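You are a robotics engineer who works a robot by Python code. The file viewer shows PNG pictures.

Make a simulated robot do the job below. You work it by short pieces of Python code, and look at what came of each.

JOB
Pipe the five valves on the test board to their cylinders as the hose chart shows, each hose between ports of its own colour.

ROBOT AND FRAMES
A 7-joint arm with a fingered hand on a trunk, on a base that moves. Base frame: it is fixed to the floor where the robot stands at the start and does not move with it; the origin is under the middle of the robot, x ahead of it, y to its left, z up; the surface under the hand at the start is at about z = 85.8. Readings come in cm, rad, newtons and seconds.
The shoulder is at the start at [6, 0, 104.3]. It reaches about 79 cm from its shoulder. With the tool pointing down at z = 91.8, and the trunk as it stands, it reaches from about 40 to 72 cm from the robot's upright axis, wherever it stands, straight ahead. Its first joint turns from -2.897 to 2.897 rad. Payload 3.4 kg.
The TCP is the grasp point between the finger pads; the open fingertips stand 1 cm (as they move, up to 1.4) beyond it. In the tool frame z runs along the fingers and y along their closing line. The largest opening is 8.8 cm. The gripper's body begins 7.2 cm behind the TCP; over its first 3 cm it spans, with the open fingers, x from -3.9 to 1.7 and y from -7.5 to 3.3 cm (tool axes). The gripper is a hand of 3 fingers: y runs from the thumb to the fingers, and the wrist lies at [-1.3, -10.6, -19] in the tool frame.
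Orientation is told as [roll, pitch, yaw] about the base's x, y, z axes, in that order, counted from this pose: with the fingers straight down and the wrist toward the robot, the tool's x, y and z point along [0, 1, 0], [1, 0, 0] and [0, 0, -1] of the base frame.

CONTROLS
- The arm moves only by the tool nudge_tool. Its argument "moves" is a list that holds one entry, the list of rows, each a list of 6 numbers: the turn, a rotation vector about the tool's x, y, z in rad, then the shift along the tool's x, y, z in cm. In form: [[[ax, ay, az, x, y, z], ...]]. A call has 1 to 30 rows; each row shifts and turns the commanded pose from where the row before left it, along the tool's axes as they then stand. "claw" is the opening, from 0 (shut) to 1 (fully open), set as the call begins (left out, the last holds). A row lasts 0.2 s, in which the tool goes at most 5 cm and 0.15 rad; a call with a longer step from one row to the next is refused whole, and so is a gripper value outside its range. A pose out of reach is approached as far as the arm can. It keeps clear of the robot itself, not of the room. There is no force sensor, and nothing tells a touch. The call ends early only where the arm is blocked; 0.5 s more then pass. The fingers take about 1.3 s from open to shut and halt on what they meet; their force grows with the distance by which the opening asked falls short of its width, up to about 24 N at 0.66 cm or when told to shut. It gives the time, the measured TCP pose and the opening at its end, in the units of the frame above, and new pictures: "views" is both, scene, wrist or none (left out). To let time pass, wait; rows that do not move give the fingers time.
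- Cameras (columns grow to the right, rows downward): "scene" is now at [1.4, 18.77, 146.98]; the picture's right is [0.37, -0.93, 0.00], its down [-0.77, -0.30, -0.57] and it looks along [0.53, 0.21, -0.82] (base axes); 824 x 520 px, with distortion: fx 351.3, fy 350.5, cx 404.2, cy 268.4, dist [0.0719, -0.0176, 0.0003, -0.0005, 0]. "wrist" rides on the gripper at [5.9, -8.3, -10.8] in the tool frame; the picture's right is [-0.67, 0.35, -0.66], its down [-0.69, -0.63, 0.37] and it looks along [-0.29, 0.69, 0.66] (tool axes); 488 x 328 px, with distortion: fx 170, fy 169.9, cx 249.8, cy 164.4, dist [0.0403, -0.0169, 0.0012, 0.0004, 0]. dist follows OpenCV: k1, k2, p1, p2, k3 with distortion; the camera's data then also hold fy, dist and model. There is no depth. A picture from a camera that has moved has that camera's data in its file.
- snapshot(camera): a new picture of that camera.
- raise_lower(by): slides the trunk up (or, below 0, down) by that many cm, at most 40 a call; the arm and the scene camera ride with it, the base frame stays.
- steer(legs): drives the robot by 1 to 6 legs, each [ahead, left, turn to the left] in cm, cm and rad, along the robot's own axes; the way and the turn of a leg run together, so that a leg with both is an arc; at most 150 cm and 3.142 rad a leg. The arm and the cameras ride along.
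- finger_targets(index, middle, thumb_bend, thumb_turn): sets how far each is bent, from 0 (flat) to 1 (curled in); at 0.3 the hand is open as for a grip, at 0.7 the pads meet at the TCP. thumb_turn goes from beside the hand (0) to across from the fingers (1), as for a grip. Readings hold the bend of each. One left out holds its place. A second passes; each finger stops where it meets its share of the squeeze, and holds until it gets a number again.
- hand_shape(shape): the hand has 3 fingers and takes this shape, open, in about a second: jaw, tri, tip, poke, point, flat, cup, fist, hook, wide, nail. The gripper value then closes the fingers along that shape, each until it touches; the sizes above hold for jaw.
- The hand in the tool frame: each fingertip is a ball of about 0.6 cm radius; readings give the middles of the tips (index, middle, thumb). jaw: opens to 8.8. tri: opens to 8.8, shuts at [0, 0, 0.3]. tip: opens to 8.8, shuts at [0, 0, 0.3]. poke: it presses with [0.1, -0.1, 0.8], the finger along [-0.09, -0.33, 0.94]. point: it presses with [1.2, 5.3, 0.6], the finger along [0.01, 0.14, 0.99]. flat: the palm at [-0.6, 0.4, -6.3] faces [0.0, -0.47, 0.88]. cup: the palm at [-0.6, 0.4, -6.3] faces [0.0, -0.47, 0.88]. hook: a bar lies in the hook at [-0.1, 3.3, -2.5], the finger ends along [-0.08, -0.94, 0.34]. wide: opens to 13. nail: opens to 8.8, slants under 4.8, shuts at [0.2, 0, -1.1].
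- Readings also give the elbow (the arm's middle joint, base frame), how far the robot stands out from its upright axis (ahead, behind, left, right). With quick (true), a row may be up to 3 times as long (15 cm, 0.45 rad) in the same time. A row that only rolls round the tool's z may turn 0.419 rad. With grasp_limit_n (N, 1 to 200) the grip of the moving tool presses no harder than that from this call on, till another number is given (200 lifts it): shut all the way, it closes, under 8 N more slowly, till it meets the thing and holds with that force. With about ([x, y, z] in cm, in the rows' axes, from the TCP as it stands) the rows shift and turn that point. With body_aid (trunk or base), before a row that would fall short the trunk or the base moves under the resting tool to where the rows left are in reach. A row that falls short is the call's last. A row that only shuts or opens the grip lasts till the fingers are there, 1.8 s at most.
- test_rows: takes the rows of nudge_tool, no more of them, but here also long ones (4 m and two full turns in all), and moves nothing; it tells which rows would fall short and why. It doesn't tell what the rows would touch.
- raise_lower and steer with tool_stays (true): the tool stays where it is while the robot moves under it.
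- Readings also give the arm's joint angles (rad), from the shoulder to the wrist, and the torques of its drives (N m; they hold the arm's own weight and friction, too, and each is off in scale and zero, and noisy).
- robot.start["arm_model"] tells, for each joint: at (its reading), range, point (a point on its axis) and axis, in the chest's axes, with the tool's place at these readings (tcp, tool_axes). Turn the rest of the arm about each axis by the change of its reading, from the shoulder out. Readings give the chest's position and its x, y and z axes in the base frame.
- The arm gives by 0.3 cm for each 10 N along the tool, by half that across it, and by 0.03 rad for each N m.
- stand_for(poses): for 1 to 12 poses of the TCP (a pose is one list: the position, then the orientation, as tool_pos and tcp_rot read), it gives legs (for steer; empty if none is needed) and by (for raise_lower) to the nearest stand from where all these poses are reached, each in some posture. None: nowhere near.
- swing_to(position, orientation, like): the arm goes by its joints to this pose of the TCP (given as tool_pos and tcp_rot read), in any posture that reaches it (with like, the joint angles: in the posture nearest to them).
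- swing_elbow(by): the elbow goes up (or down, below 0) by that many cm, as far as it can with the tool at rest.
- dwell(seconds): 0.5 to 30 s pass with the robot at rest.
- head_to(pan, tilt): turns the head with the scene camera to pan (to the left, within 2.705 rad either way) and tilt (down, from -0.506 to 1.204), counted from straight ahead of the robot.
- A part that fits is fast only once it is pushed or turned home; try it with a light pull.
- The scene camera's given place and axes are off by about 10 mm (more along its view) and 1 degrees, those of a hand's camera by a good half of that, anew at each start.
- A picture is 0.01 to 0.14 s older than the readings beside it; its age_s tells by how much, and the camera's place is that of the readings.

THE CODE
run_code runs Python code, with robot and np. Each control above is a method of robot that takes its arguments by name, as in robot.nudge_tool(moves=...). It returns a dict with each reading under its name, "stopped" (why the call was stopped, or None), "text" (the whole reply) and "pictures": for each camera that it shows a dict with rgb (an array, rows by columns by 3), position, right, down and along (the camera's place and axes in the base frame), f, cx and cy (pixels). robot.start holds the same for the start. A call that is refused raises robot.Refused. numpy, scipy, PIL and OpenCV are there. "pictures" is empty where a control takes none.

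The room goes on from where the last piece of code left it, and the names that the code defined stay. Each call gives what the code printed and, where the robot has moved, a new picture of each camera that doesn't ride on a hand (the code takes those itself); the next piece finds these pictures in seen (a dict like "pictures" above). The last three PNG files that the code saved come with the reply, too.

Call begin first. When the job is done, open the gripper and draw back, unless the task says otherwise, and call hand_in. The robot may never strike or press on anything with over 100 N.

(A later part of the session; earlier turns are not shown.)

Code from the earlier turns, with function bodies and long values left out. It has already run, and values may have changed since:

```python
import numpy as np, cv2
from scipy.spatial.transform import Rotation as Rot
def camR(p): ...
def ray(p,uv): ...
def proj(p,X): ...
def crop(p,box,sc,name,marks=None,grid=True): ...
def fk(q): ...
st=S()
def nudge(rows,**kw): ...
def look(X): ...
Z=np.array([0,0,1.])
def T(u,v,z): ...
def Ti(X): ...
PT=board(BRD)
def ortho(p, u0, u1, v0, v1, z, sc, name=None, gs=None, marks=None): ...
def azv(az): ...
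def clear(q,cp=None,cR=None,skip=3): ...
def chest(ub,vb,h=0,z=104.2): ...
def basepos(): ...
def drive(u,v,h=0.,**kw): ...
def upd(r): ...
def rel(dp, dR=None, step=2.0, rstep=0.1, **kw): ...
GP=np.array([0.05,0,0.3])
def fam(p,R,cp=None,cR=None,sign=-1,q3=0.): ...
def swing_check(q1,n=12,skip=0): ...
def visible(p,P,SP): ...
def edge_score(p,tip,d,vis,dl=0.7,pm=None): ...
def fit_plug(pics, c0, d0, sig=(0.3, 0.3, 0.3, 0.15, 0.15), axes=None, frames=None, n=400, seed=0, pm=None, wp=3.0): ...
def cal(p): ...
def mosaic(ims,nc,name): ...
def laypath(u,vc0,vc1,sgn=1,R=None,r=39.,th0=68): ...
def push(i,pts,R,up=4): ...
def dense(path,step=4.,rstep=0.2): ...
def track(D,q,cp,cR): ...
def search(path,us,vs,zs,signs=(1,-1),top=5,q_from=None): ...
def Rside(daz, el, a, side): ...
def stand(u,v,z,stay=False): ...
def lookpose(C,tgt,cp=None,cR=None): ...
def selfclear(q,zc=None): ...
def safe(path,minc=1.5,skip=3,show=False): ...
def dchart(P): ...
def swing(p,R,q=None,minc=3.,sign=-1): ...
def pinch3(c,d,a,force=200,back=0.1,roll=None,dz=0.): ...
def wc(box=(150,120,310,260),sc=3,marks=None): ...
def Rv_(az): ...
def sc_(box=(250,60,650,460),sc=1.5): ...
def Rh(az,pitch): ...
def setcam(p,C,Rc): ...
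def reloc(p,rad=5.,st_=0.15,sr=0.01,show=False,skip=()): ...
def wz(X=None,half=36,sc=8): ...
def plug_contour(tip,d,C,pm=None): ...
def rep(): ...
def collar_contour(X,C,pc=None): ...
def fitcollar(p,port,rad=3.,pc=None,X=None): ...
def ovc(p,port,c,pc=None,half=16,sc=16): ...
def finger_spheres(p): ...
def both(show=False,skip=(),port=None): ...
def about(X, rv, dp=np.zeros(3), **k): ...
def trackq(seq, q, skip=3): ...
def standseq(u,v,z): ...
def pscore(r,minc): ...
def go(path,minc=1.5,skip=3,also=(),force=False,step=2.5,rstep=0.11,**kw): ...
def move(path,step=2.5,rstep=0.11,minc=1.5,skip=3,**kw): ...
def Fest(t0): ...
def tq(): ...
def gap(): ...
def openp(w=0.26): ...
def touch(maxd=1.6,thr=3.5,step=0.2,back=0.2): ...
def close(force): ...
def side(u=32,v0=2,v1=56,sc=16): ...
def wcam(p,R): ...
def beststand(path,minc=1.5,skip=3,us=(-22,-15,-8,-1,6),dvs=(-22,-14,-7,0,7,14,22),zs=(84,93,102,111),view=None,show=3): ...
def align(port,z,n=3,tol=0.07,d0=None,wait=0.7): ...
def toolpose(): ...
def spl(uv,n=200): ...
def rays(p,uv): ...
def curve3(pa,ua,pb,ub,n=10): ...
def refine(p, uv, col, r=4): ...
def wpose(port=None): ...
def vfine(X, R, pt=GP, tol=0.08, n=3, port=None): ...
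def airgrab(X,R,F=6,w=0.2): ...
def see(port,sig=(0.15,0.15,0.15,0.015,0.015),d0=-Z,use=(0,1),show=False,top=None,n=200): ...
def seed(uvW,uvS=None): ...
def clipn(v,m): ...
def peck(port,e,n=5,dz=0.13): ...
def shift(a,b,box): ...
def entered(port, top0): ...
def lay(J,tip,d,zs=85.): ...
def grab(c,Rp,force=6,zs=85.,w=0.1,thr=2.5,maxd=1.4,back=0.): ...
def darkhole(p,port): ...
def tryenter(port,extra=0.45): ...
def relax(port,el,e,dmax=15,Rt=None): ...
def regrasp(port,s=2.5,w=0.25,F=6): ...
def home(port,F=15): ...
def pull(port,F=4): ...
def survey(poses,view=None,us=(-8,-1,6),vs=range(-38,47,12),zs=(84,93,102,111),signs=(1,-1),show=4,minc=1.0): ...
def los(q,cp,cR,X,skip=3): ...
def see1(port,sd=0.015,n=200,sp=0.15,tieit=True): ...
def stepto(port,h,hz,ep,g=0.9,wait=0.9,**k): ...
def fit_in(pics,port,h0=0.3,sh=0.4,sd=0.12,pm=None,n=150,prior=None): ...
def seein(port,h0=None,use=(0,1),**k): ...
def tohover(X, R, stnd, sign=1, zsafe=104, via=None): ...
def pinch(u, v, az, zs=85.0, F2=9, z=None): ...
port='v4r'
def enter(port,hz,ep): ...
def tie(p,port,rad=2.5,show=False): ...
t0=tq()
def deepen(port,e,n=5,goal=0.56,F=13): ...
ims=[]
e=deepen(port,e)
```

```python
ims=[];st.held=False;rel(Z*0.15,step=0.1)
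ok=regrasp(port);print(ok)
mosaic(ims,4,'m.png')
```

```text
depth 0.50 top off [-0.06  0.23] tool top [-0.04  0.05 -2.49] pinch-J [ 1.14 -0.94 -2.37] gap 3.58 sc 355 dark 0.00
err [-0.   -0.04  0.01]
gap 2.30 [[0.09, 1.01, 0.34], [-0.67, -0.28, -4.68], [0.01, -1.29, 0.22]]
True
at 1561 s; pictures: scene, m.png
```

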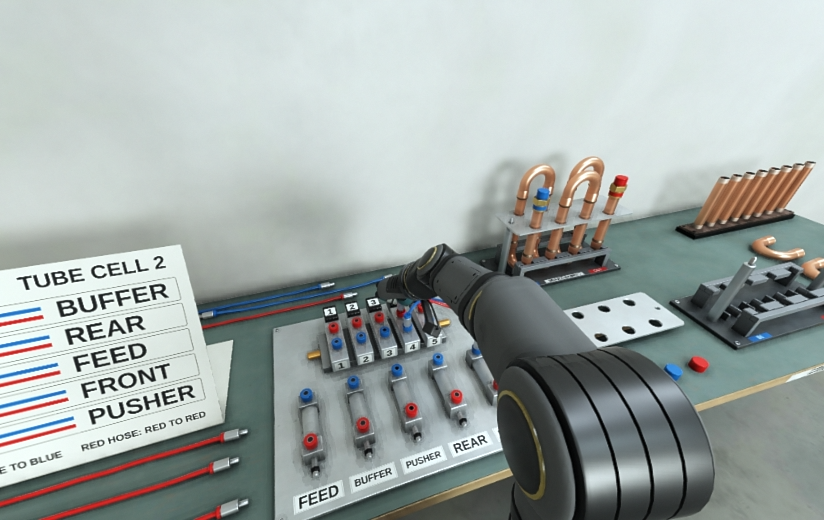

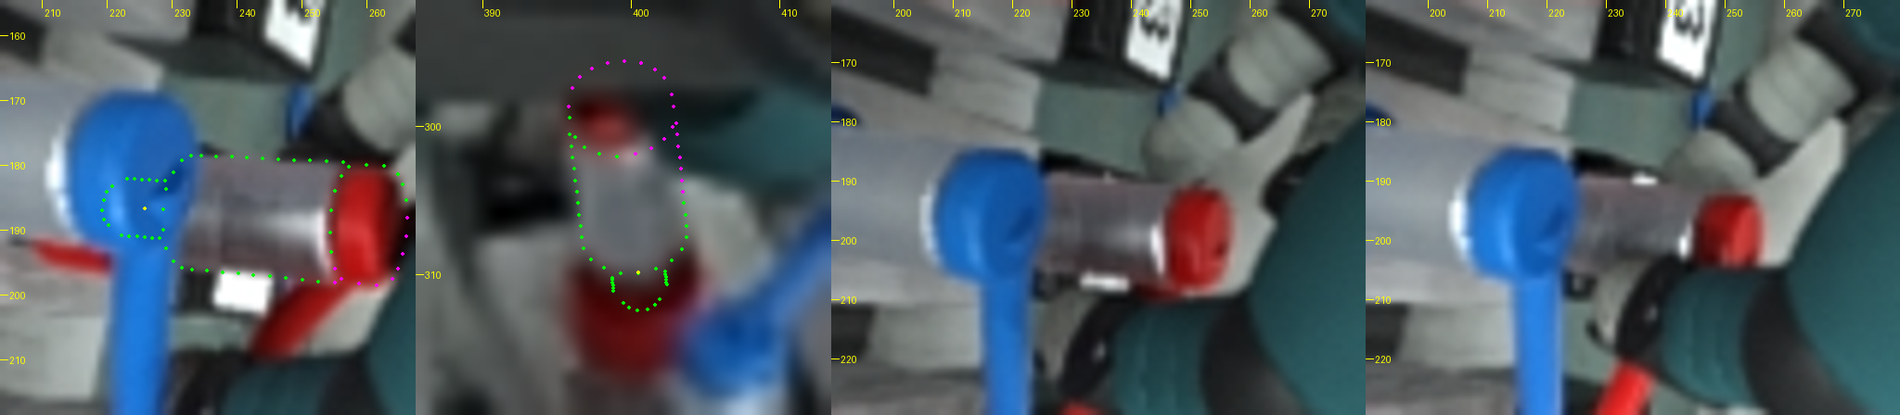

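```python
ims=[];home(port);pull(port)
rel(Z*8,step=1.0)
p=cal(look(T(48,-25,88)));ortho(p,26,76,-50,5,90,18,'o.png')
mosaic(ims,3,'m.png')
```

```text
[(0.11, 5.7), (0.18, 8.6), (0.25, 11.0), (0.41, 13.1), (0.5, 15.1), (0.81, 14.8), (0.95, 16.2), (1.06, 20.4)] [[0.07, 0.9, 0.3], [-0.6, -0.16, -4.95], [-0.3, -1.2, 0.19]]
pull [-3.7, -6.7, -6.4]
depth 1.25 top off [-0.04 -0.06] tool top [ 0.11 -0.16  0.47] pinch-J [0.06 0.16 0.17] gap 3.45 sc 447 dark 0.00
at 1580 s; pictures: scene, o.png, m.png
```

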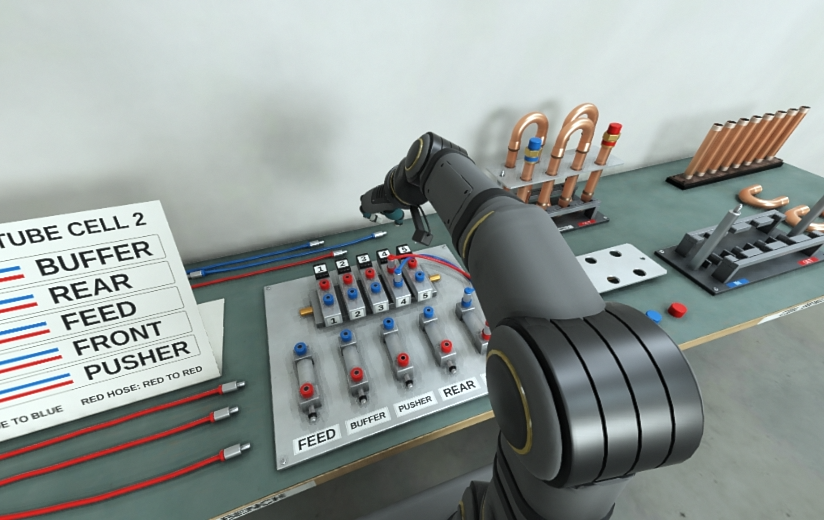

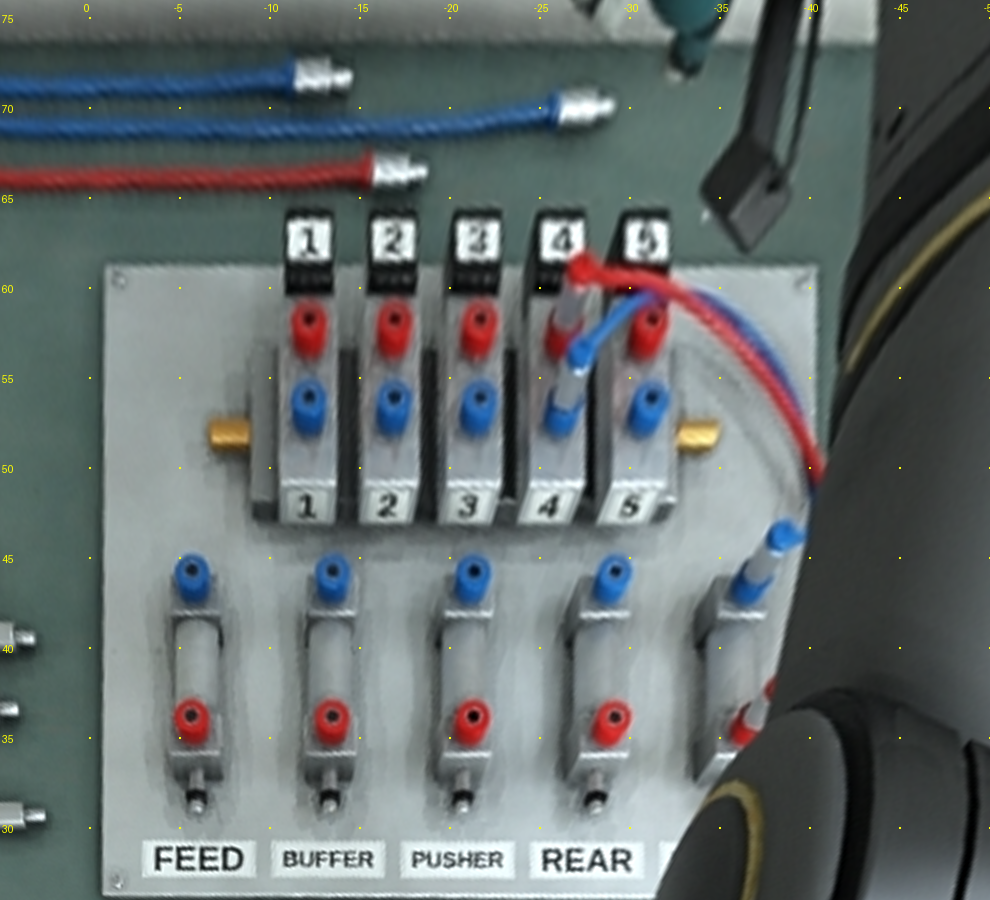

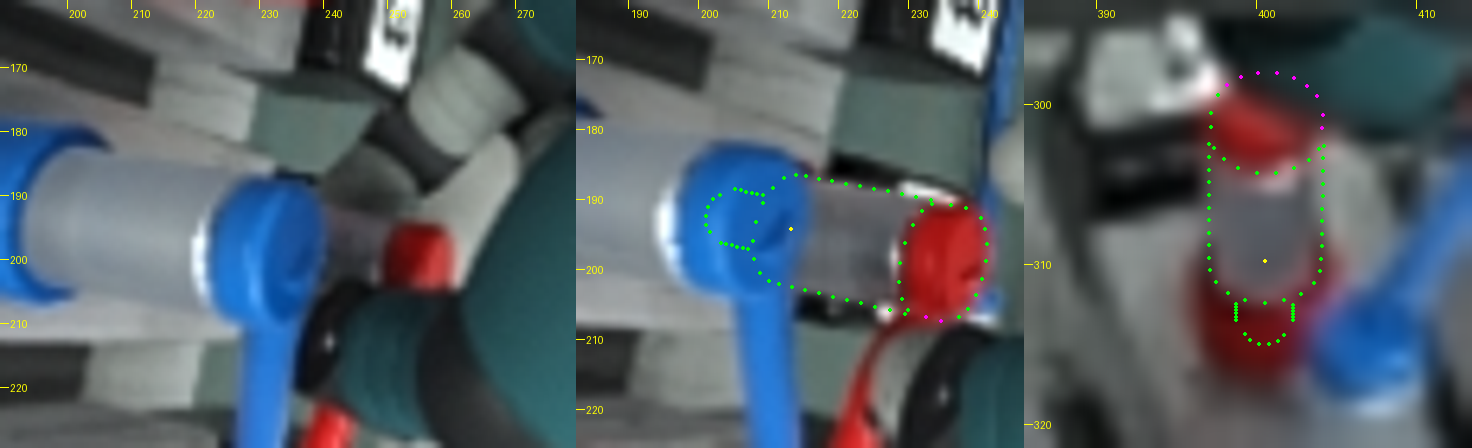

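```python
from scipy.optimize import brentq
from scipy.special import ellipk,ellipe,ellipj
def elast(a,b,side,L=38.5,n=80):
    c=np.linalg.norm(b-a);m=brentq(lambda m:2*ellipe(m)/ellipk(m)-1-c/L,1e-6,0.95);K=ellipk(m);s=np.linspace(-K,K,n)
    th=-2*np.arcsin(np.sqrt(m)*ellipj(s,m)[0]);ds=L/(n-1);tm=(th[1:]+th[:-1])/2
    x=np.r_[0,np.cumsum(np.cos(tm))*ds];y=np.r_[0,np.cumsum(np.sin(tm))*ds];e=(b-a)/c;nn=np.array([-e[1],e[0]])*side
    return a+x[:,None]*e+y[:,None]*nn*0.93,np.degrees(th[0])
P2={k:Ti(v)[:2] for k,v in PT.items()}
for v,c in [(4,5),(5,3),(2,4),(1,2),(3,1)]:
    for col in 'rb':
        a,b=P2['c%d%s'%(c,col)],P2['v%d%s'%(v,col)]
        for side,nm in ((-1,'R'),(1,'L')):
            C,th=elast(a,b,side);near={k:round(float(np.linalg.norm(C-p,axis=1).min()),1) for k,p in P2.items() if k not in ('c%d%s'%(c,col),'v%d%s'%(v,col))}
            t=C[-1]-C[-2]
            print('v%d-c%d'%(v,c),col,nm,'x_h %.0f'%np.degrees(np.arctan2(t[1],t[0])),'apex',C[40].round(0),{k:d for k,d in near.items() if d<2.3})
```

```text
v4-c5 r R x_h 103 apex [ 52. -42.] {'v5r': 0.9}
v4-c5 r L x_h -46 apex [ 41. -20.] {'c3b': 1.9, 'c3r': 2.1, 'v3b': 0.6, 'c4r': 1.0}
v4-c5 b R x_h 153 apex [ 60. -40.] {'v4r': 2.0, 'v5r': 1.8}
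v4-c5 b L x_h -47 apex [ 37. -23.] {'c3b': 1.0, 'c3r': 1.7, 'c4r': 0.4}
v5-c3 r R x_h 52 apex [ 41. -38.] {'c4r': 0.7, 'c5b': 1.3}
v5-c3 r L x_h -101 apex [ 52. -15.] {'c2b': 0.7, 'v2b': 1.6, 'v2r': 1.5, 'v3r': 0.5, 'v4r': 0.7}
v5-c3 b R x_h 55 apex [ 38. -36.] {'c4r': 0.2, 'c5b': 0.6, 'c5r': 2.1}
v5-c3 b L x_h -152 apex [ 59. -17.] {'v1b': 2.2, 'v2r': 1.7, 'v4r': 1.6, 'v5r': 2.1}
v2-c4 r R x_h 103 apex [ 53. -33.] {'v3r': 0.9, 'v4r': 1.0, 'v5r': 0.7}
v2-c4 r L x_h -41 apex [ 40. -12.] {'v1b': 1.1, 'c2r': 1.8, 'c3r': 1.1}
v2-c4 b R x_h 153 apex [ 60. -31.] {'v2r': 2.0, 'v3r': 1.8}
v2-c4 b L x_h -41 apex [ 37. -15.] {'c2b': 1.5, 'c2r': 1.4, 'c3r': 0.5}
v1-c2 r R x_h 86 apex [ 47. -26.] {'v2r': 0.5, 'v3b': 1.7, 'v3r': 1.9, 'v4b': 1.7}
v1-c2 r L x_h -78 apex [46.  0.] {'c1r': 1.4}
v1-c2 b R x_h 123 apex [ 51. -27.] {'v2r': 1.5, 'c3b': 0.8, 'v3r': 0.8, 'v4b': 0.5}
v1-c2 b L x_h -104 apex [46.  1.] {}
v3-c1 r R x_h 29 apex [ 39. -23.] {'c2r': 1.3, 'c3r': 1.2, 'v3b': 2.0, 'v4b': 2.2}
v3-c1 r L x_h -105 apex [54. -4.] {'v1r': 1.2, 'v2r': 1.0}
v3-c1 b R x_h 27 apex [ 36. -20.] {'c2r': 0.4, 'c3r': 0.8}
v3-c1 b L x_h -152 apex [60. -7.] {'v2r': 1.7, 'v3r': 2.1}
at 1580 s; pictures: none, as the robot has not moved
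```

```python
st.notie=False
move([(T(57,-33,101),Rv_(150))]);wpose();A=st.W
move([(T(52,-30,101),Rv_(150))]);wpose();B=st.W
print(list(A['m']),list(B['m']))
mosaic([crop(A,(60,90,300,328),3.8,None,proj(A,PT['v5r'])),crop(B,(60,90,300,328),3.8,None,proj(B,PT['v5r']))],2,'m.png')
ortho(A,44,66,-46,-22,92.5,35,'o.png')
```

```text
through err [0.572 0.194 0.07 ]
through err [-0.21  -0.349  0.11 ]
['c1b', 'c2b', 'c3b', 'c4b', 'c2r', 'v2b', 'v3b', 'v5b', 'v2r', 'v3r', 'v5r'] ['c1b', 'c2b', 'c3b', 'c4b', 'c1r', 'c2r', 'c3r', 'v2b', 'v3b', 'v5b', 'v2r', 'v3r']
at 1585 s; pictures: scene, m.png, o.png
```

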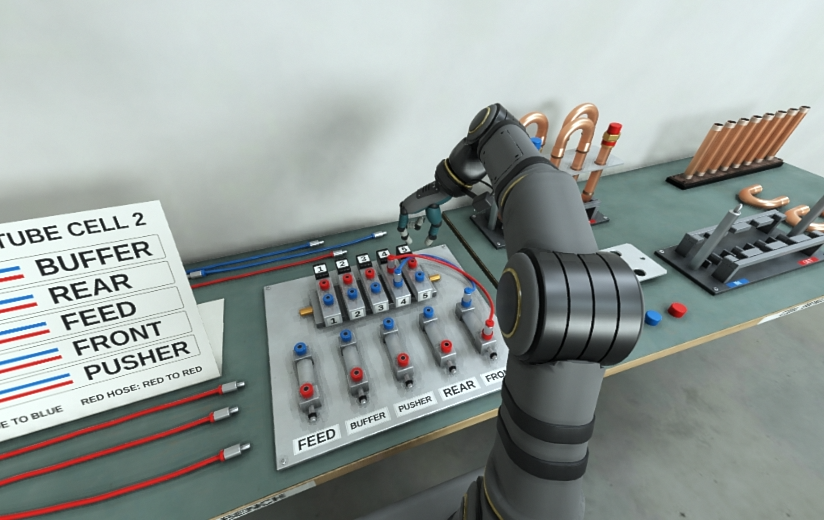

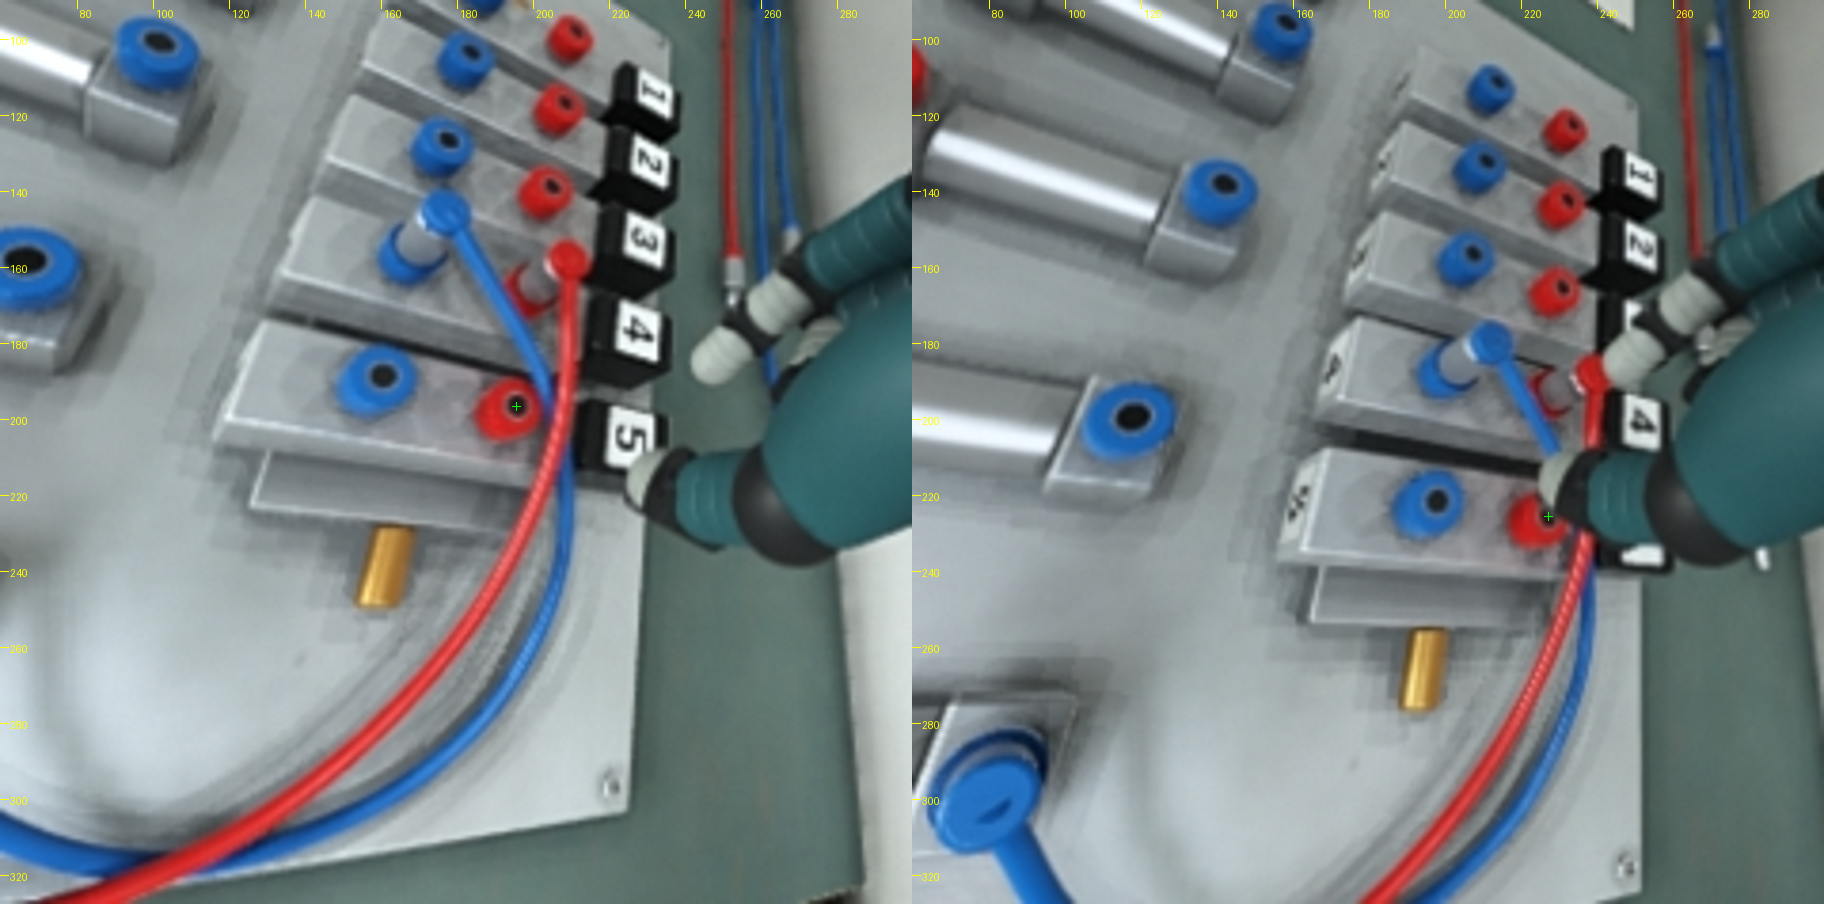

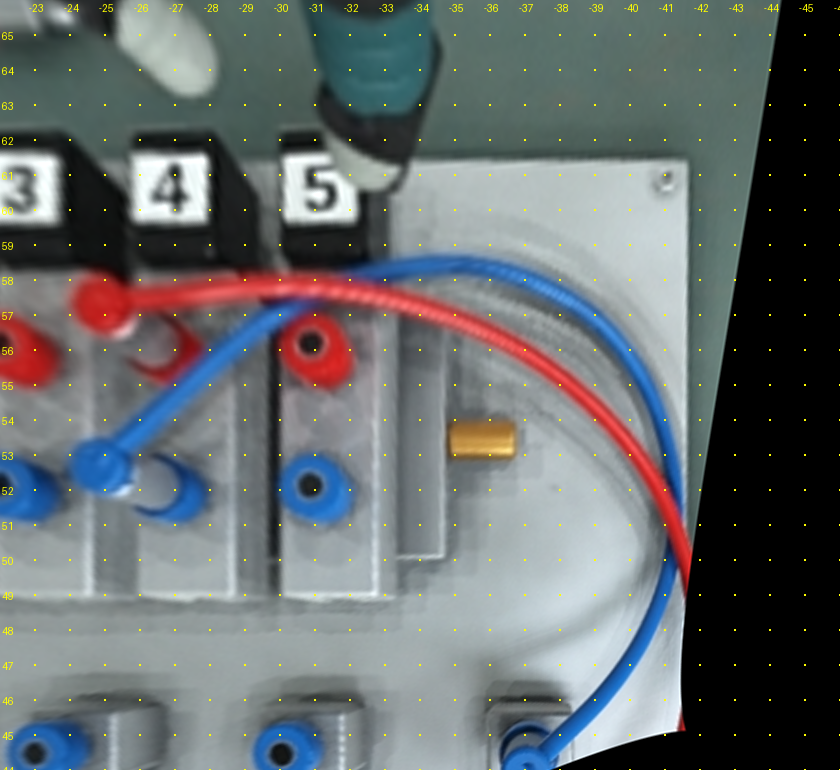

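```python
openp(0.2)
tohover(T(33,12,89.5),Rv_(-92),(6,38,104))
wpose();look(T(32,8,85))
ortho(st.W,27,43,1,17,85.65,55,'o.png')
```

```text
base [ 6.04  37.755 -0.008]
Traceback (most recent call last):
  File "code239", line 2, in <module>
    tohover(T(33,12,89.5),Rv_(-92),(6,38,104))
    ~~~~~~~^^^^^^^^^^^^^^^^^^^^^^^^^^^^^^^^^^^
  File "code221", line 19, in tohover
    if c[1][:,2].min()<99: raise RuntimeError('swing low %s'%c[1].round(0))
                           ^^^^^^^^^^^^^^^^^^^^^^^^^^^^^^^^^^^^^^^^^^^^^^^^
RuntimeError: swing low [[ 55.  32. 118.]
 [ 53.  30. 115.]
 [ 51.  29. 113.]
 [ 50.  28. 112.]
 [ 48.  27. 110.]
 [ 47.  26. 108.]
 [ 46.  25. 106.]
 [ 45.  23. 104.]
 [ 43.  21. 102.]
 [ 41.  19. 100.]
 [ 39.  16.  99.]
 [ 36.  14.  98.]
 [ 33.  12.  97.]]
at 1593 s; pictures: scene
```

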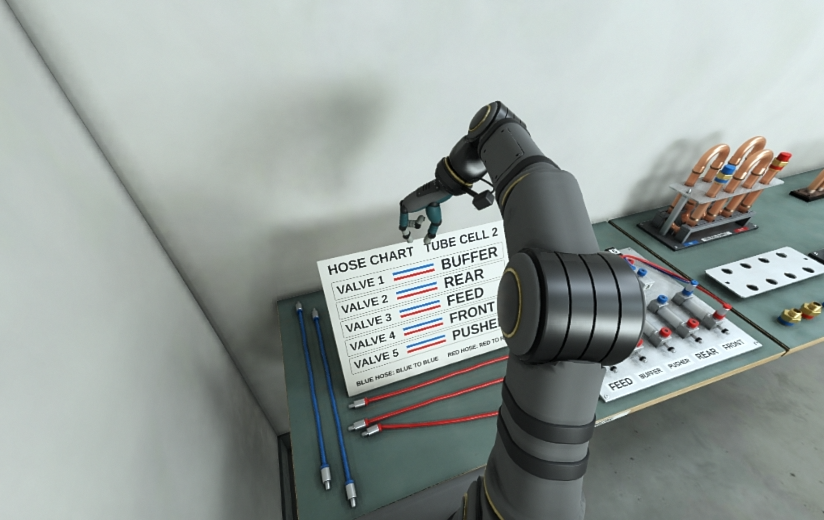

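```python
def swing_ok(q,cp=None):
    c,zs=swing_check(q);over=(zs[:,1]<4)&(zs[:,0]>26)
    return c[0]>3 and (not over.any() or zs[over,2].min()>98.5) and zs[:,2].min()>93
def tohover(X,R,stnd,sign=1,zsafe=104):
    # empty hand: rise, drive, swing to above X, come down
    if st.p[2]<zsafe-3:
        try: move([(st.p+Z*(zsafe-3-st.p[2]),st.R)])
        except RuntimeError: upd(robot.raise_lower(by=float(min(zsafe-3-st.p[2],st.r['trunk travel left (down, up)'][1]-0.1))))
    u,v,z=stnd;b=basepos();cp,cR=chest(u,v,0,z);q=fam(X,R,cp,cR,sign=sign);dz=min(max(0,zsafe-X[2]),111.5-z)
    if z+dz>st.cp[2]: stand(b[0],b[1],z+dz)
    zc=st.cp[2]
    for k in (0,1):
        bb=basepos();qq=q if k==0 else st.q
        ok=min(clear(qq,*chest(*(np.array(bb[:2])+t*(np.array([u,v])-bb[:2])),0,zc),0)[0] for t in np.linspace(0,1,8))
        hz=(st.cp+st.cR@fk(qq)[0])[2]
        if k==0 and swing_ok(q) and ok>3 and hz>98.5:
            pp,RR=fk(q)[:2];swing(st.cp+st.cR@pp,st.cR@RR,q);drive(u,v);break
        if k==1:
            if np.hypot(bb[0]-u,bb[1]-v)>1.2:
                if ok<3 or hz<98.5: raise RuntimeError('drive not clear %s'%ok)
                drive(u,v)
            if not swing_ok(q): raise RuntimeError('swing not ok %s %s'%(swing_check(q)[0],swing_check(q)[1].round(0)))
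            pp,RR=fk(q)[:2];swing(st.cp+st.cR@pp,st.cR@RR,q)
    cl=clear(st.q,*chest(u,v,0,z),3)
    if cl[0]<0.5: raise RuntimeError('low clearance %s'%(cl,))
    stand(u,v,z);move([(X,R)],minc=0.3);print('at',Ti(st.p).round(1),st.q.round(2))
tohover(T(33,12,89.5),Rv_(-92),(6,38,104))
wpose();look(T(32,8,85))
ortho(st.W,27,43,1,17,85.65,55,'o.png')
```

```text
swung [ 0.59  0.44 -0.07  1.83 -0.36  1.41  2.62] dq 0.08 (5.8, 'chart', 3)
at [32.9 12.1 89.5] [ 0.62  0.44 -0.03  1.84 -0.38  1.4   2.64]
at 1601 s; pictures: scene, o.png
```

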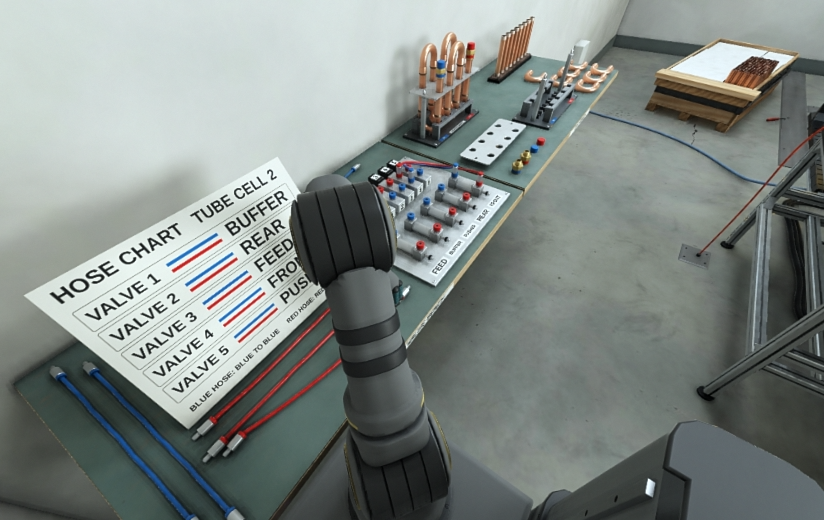

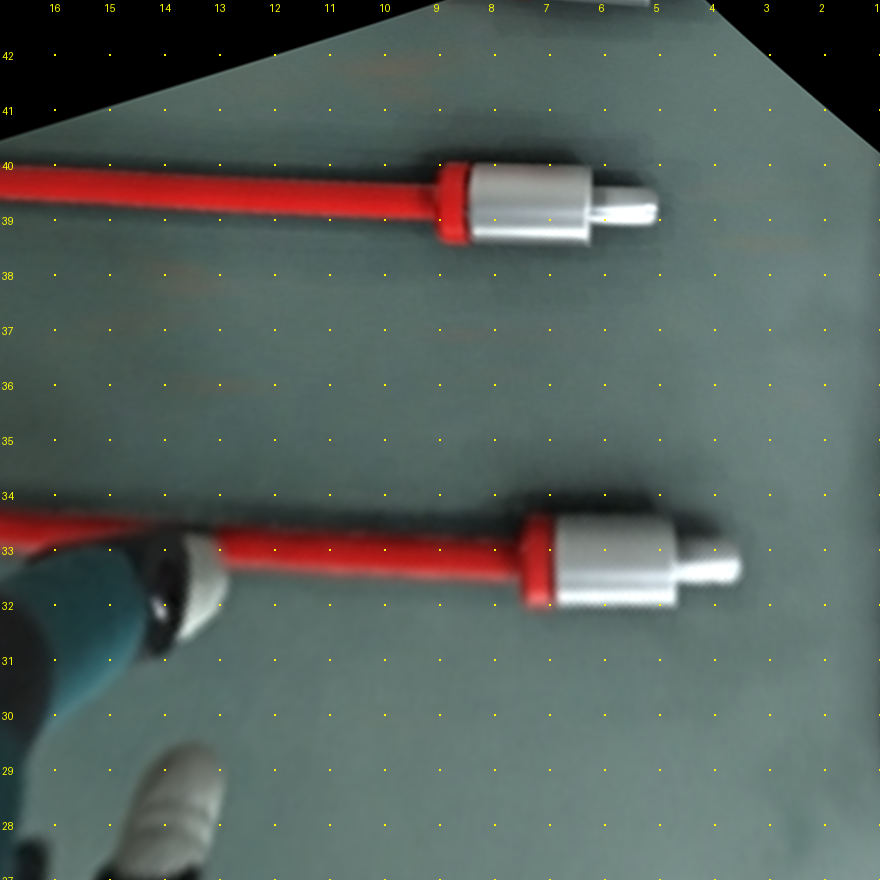

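```python
def autoseed(Ls=(1.8,2.1,2.4,2.7,3.0),angs=range(-75,61,9),ys=(0.,)):
    W=st.W;SP=finger_spheres(W);best=[]
    for L in Ls:
        for a in np.radians(list(angs)):
            for y in ys:
                t=GP+[L*np.cos(a),y,L*np.sin(a)];tip=st.tp+st.tR@t-Z*3.87;v=visible(W,plug_contour(tip,-Z,W['position'])[0],SP)
                best.append((edge_score(W,tip,-Z,v,1.6,None),t))
    best.sort(key=lambda x:-x[0]);out=[]
    for s,t in best[:3]:
        c,d,sc=fit_plug([W],st.tp+st.tR@t-Z*1.57,-Z,(0.25,0.25,0.25,0.02,0.02),n=150,wp=1.);out.append((sc,st.tR.T@(c-1.57*d-st.tp)))
    sc,st.top=max(out,key=lambda x:x[0]);print('seed',st.top.round(2),'sc %.1f'%sc,'L %.2f'%np.linalg.norm(st.top-GP));return st.top
def dragto(port,lane=33.,az=-86,dv=11,zc=104):
    P=Ti(PT[port]);t=Ti(st.p)
    move([(T(t[0],t[1]-1,93),Rv_(-92)),(T(lane,t[1]-4,98),Rh(-88,10))],step=1.5,minc=0.3);print(gap())
    drive(6,Ti(st.p)[1]+dv,tool_stays=True);v0=basepos()[1];v1=P[1]+2+dv
    for v in np.linspace(v0,v1,int(np.ceil(abs(v1-v0)/22))+1)[1:]: drive(6,v)
    print(gap());move([(PT[port]-azv(az)*2.1+Z*6.3,Rh(az,18))],step=1.);upd(robot.dwell(seconds=0.8))
    wpose(port);autoseed();st.y0=0.;hz,ep=see1(port);ims[:]=st.ims+[wc((130,110,310,270),2.8)];mosaic(ims,2,'m.png');return hz,ep
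port='c3r';st.mono=True;st.held=True;st.notie=False
if pinch(32.92,9.7,-93):
    hz,ep=dragto(port)
    p=cal(look(T(35,-5,85)));ortho(p,22,70,-48,50,85.4,12,'o.png')
```

```text
frame shift [-0.  0.  0.]
touch at z 85.69 F 10.1
err [ 0.05  0.07 -0.09] open 2.11
gap 1.38 [[0.05, 0.62, 0.43], [-0.73, -0.24, -4.82], [-0.03, -0.76, 0.29]]
1.52 1.52 1.49
1.49
base [ 6.196 16.585 -0.009]
base [ 6.004  4.011 -0.007]
base [ 6.121 -8.559 -0.011]
1.49
seed [ 1.87 -0.13  0.9 ] sc 5.8 L 1.92
h 0.85 plane err [-0.39  0.91] d [ 0.02 -0.04] sc 5.8 top [1.85 0.   1.17] yfree -0.19
at 1650 s; pictures: scene, m.png, o.png
```

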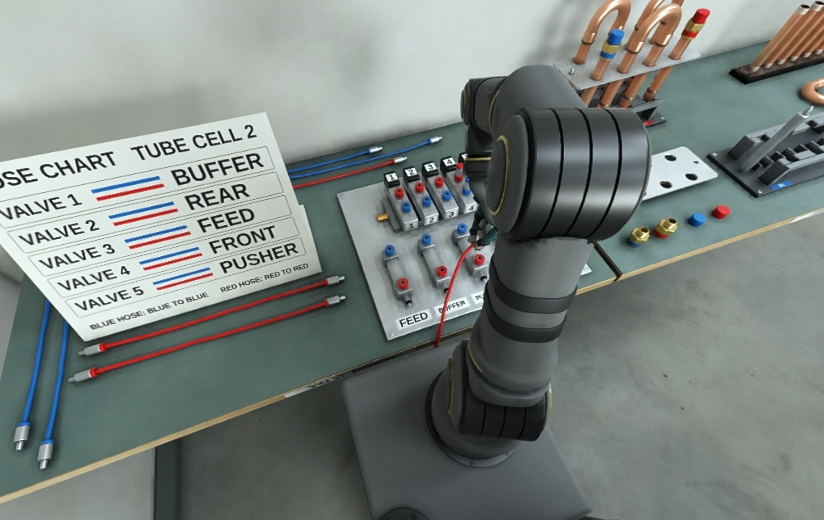

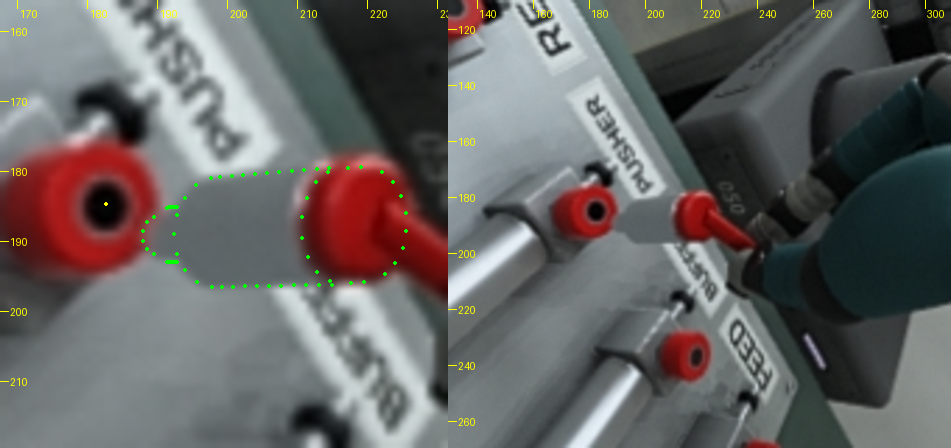

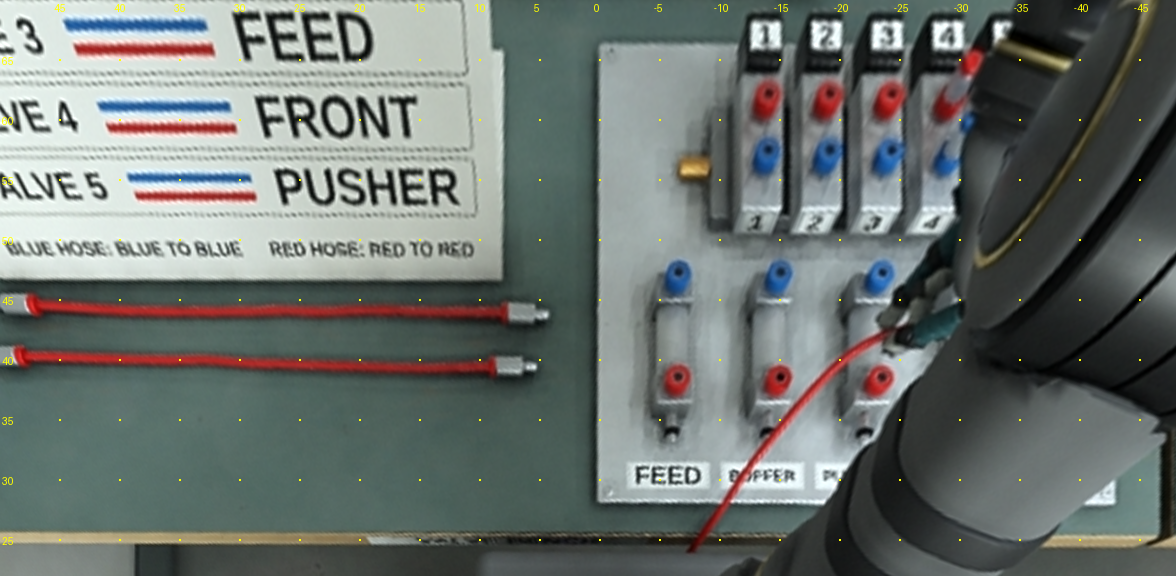

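```python
st.y0=-0.18;upd(robot.dwell(seconds=1.5));hz,ep=see1(port,sp=0.2,n=400);i0=st.ims[0]
hz,ep=stepto(port,0.9,hz,ep,g=1.0,wait=1.5);mosaic([i0]+st.ims,2,'m.png')
```

```text
h 1.18 plane err [-0.39  0.88] d [ 0.02 -0.05] sc 5.7 top [ 1.89 -0.18  0.82] yfree -0.16
h 0.81 plane err [ 0.09 -0.13] d [ 0.03 -0.05] sc 6.1 top [ 1.92 -0.18  0.88] yfree -0.28
at 1654 s; pictures: scene, m.png
```

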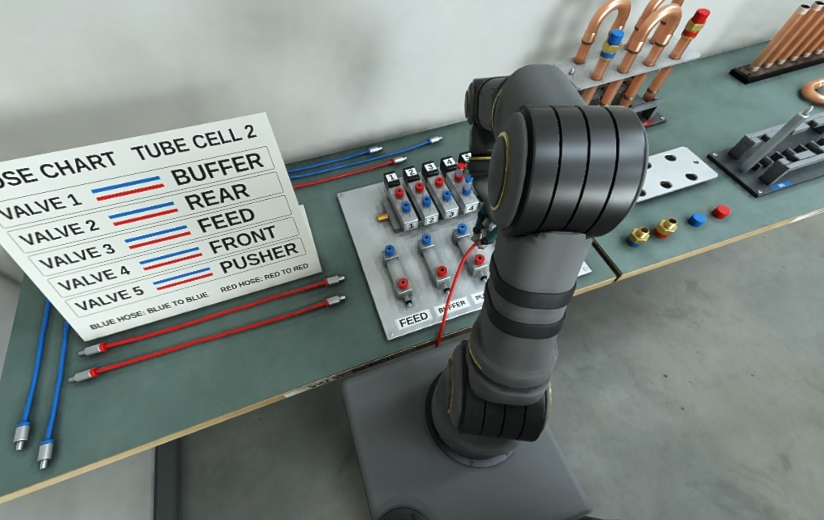

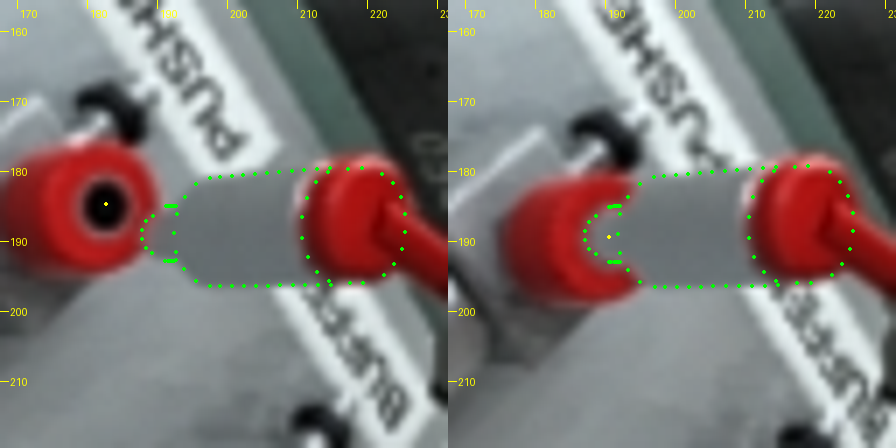

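```python
def enter(port,hz,ep,sd=0.04):
    ims[:]=[]
    if hz>1.2: hz,ep=stepto(port,0.8,hz,ep,g=1.0,wait=1.2,sd=sd)
    if hz>0.55: hz,ep=stepto(port,0.35,hz,ep,sd=sd)
    for i in range(4):
        if np.linalg.norm(ep)<0.1 and hz<0.3: break
        hz,ep=stepto(port,0.2,hz,ep,g=0.7,sd=sd)
    ims[:]=ims[-1:]
    hz,ep=stepto(port,0.0,hz,ep,g=0.6,sd=0.05)
    if hz>-0.12: hz,ep=stepto(port,-0.18,hz,ep,g=0.6,sd=0.05)
    rel(-Z*0.25,step=0.1);upd(robot.dwell(seconds=0.5));hz,ep=see1(port,sd=0.05);ims.extend(st.ims)
    m=proj(st.W,PT[port]);a=np.clip(st.W['rgb'].astype(float)/255,0,1)**0.6;Wg=dict(st.W);Wg['rgb']=(a*255).astype(np.uint8)
    ims.append(crop(Wg,(m[0]-16,m[1]-16,m[0]+16,m[1]+16),14,None,grid=False));print('dark %.2f'%darkhole(st.W,port));mosaic(ims,3,'m.png');return hz,ep
st.y0=-0.22;hz,ep=see1(port,sd=0.05,n=400);hz,ep=enter(port,hz,ep)
```

```text
h 0.92 plane err [ 0.14 -0.18] d [ 0.04 -0.07] sc 6.3 top [ 1.9  -0.22  0.77] yfree -0.19
h 0.33 plane err [-0.05  0.1 ] d [ 0.02 -0.04] sc 6.6 top [ 1.96 -0.22  0.79] yfree -0.30
h 0.24 plane err [-0.07  0.01] d [ 0.02 -0.05] sc 6.4 top [ 1.94 -0.22  0.74] yfree -0.21
h -0.09 plane err [ 0.09 -0.18] d [ 0.02 -0.07] sc 6.4 top [ 1.92 -0.22  0.84] yfree -0.28
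h -0.15 plane err [-0.05  0.05] d [ 0.02 -0.05] sc 6.4 top [ 1.94 -0.22  0.75] yfree -0.23
h -0.45 plane err [ 0.07 -0.13] d [ 0.02 -0.07] sc 6.1 top [ 1.93 -0.22  0.84] yfree -0.30
dark 0.00
at 1665 s; pictures: scene, m.png
```

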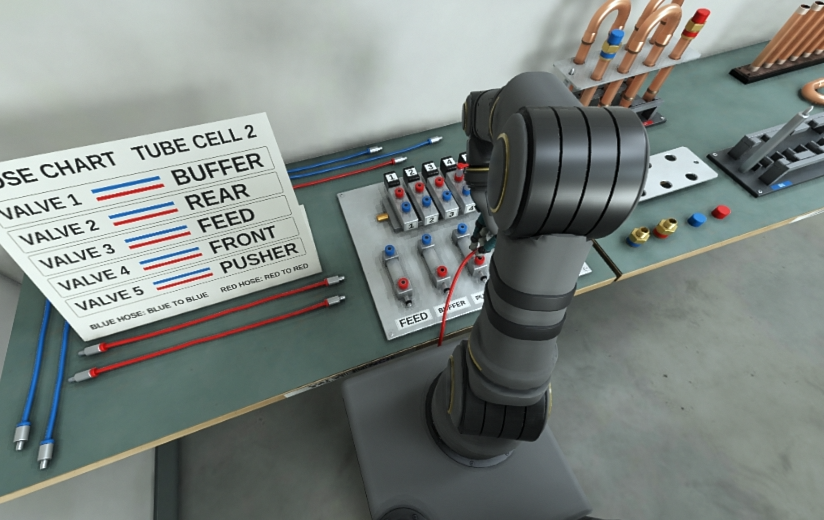

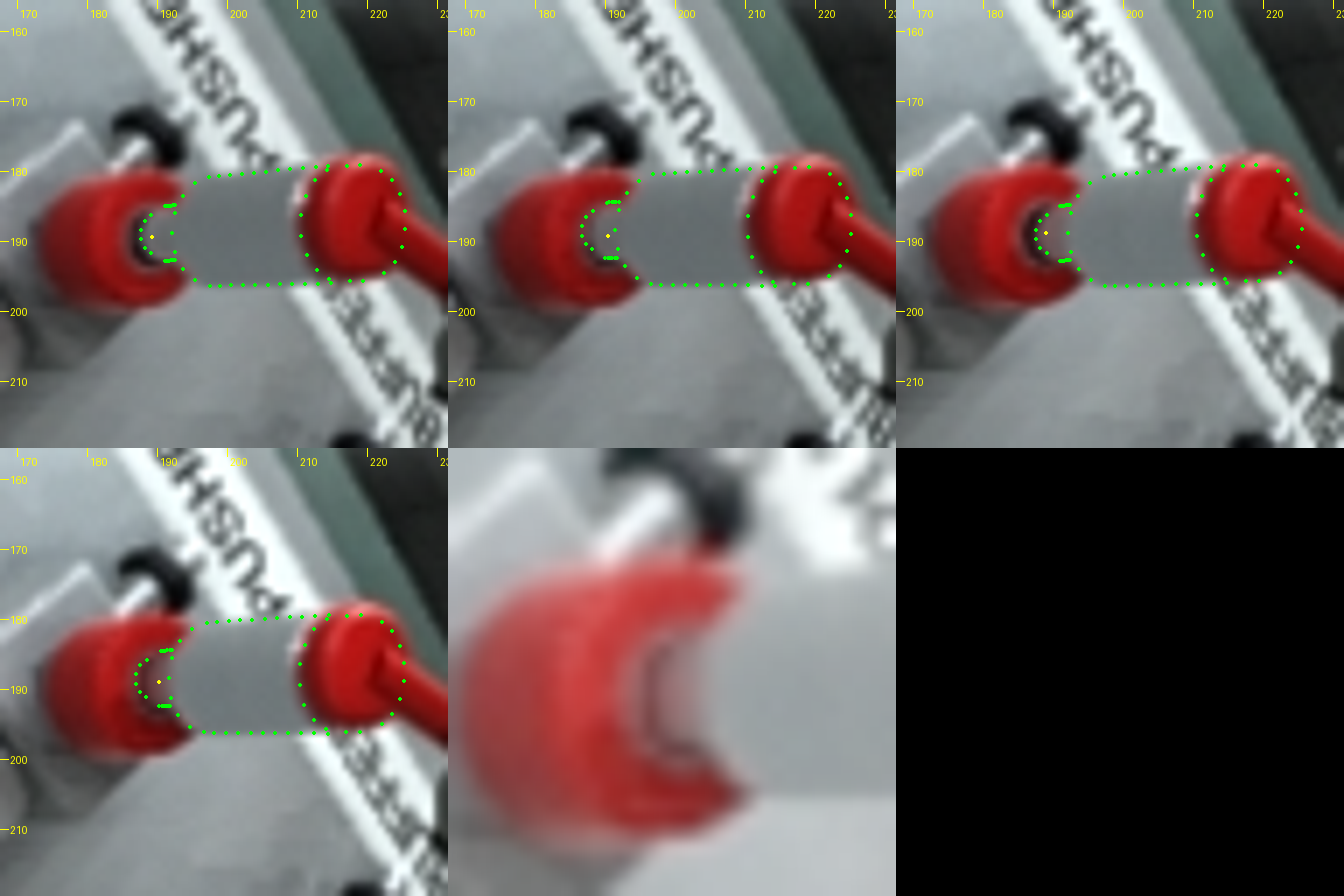

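```python
ims=[]
def zoom(port):
    m=proj(st.W,PT[port]);a=np.clip(st.W['rgb'].astype(float)/255,0,1)**0.6;Wg=dict(st.W);Wg['rgb']=(a*255).astype(np.uint8)
    return crop(Wg,(m[0]-16,m[1]-16,m[0]+16,m[1]+16),14,None,grid=False)
for i in range(2):
    rel(-Z*0.2,step=0.1);upd(robot.dwell(seconds=0.5));hz,ep=see1(port,sd=0.05);ims+=st.ims+[zoom(port)];print(Ti(st.fp-PT[port]).round(2),Ti(st.tp-PT[port]).round(2),list(st.W.get('m',[])))
e=seein(port,0.25,sh=0.15,sd=0.06);ims+=st.ims
mosaic(ims,4,'m.png')
```

```text
h -0.66 plane err [ 0.15 -0.25] d [-0.   -0.05] sc 6.0 top [ 1.94 -0.22  0.85] yfree -0.28
[-0.64  1.85  4.6 ] [-0.65  1.78  4.61] ['c3b', 'c1r', 'c2r', 'c4r']
h -0.55 plane err [ 0.16 -0.19] d [ 0.01 -0.04] sc 6.0 top [ 1.89 -0.22  0.51] yfree -0.15
[-0.65  1.82  4.4 ] [-0.64  1.83  4.39] ['c3b', 'c1r', 'c2r', 'c4r']
depth 0.49 top off [-0.17  0.15] tool top [ 1.95 -0.27  0.43] pinch-J [-0.47  1.72  0.71] gap 1.49 sc 271 dark 0.00
at 1668 s; pictures: scene, m.png
```

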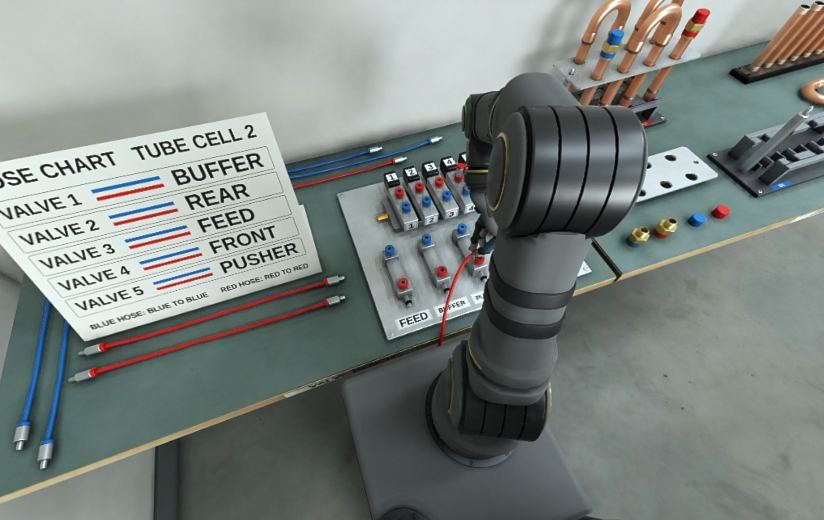

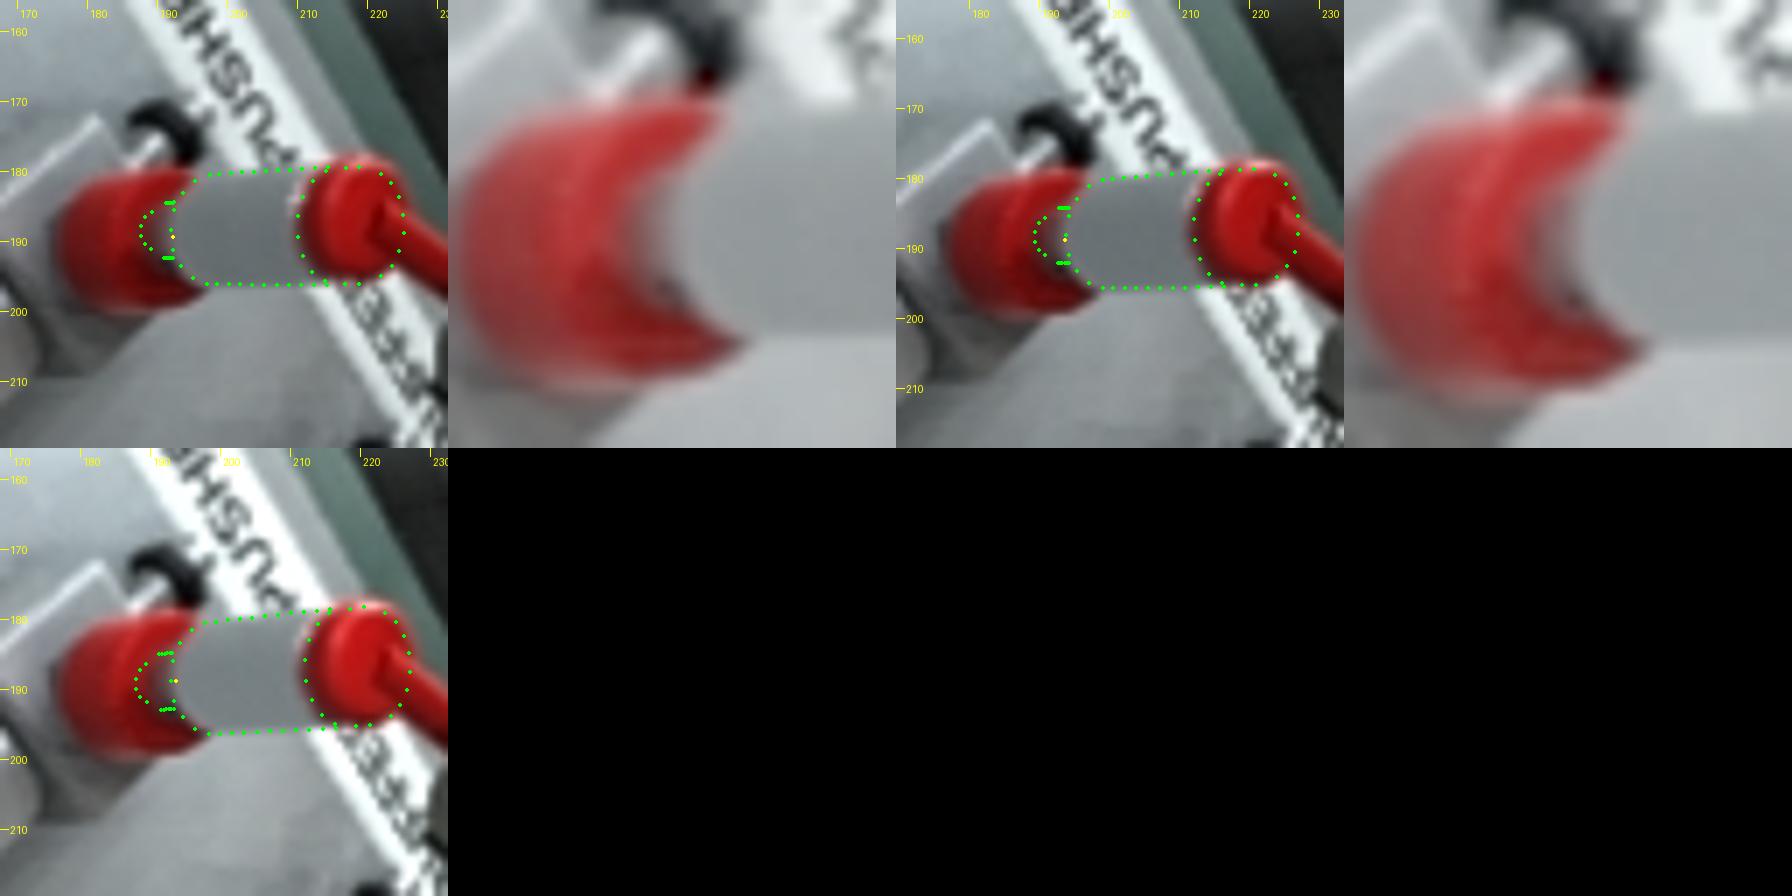

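```python
ims=[];far=st.ray*[1,1,0];far/=np.linalg.norm(far);st.y0=-0.45
for dp in (Z*0.3,far*0.17,-Z*0.2,-Z*0.2):
    rel(dp,step=0.1);upd(robot.dwell(seconds=0.6));hz,ep=see1(port,sd=0.03);ims+=st.ims+[zoom(port)];print(Ti(st.fp-PT[port]).round(2))
mosaic(ims,4,'m.png')
```

```text
h -0.11 plane err [ 0.22 -0.1 ] d [ 0.03 -0.04] sc 6.1 top [ 2.02 -0.45  0.33] yfree -0.36
[-0.6   1.89  4.79]
h -0.24 plane err [ 0.08 -0.13] d [ 0.   -0.05] sc 6.1 top [ 2.03 -0.45  0.43] yfree -0.49
[-0.78  2.03  4.76]
h -0.32 plane err [ 0.15 -0.1 ] d [ 0.   -0.04] sc 5.9 top [ 2.03 -0.45  0.38] yfree -0.43
[-0.69  2.05  4.64]
h -0.36 plane err [0.21 0.  ] d [-0.01 -0.  ] sc 6.1 top [ 2.01 -0.45  0.32] yfree -0.42
[-0.61  1.95  4.5 ]
at 1676 s; pictures: scene, m.png
```

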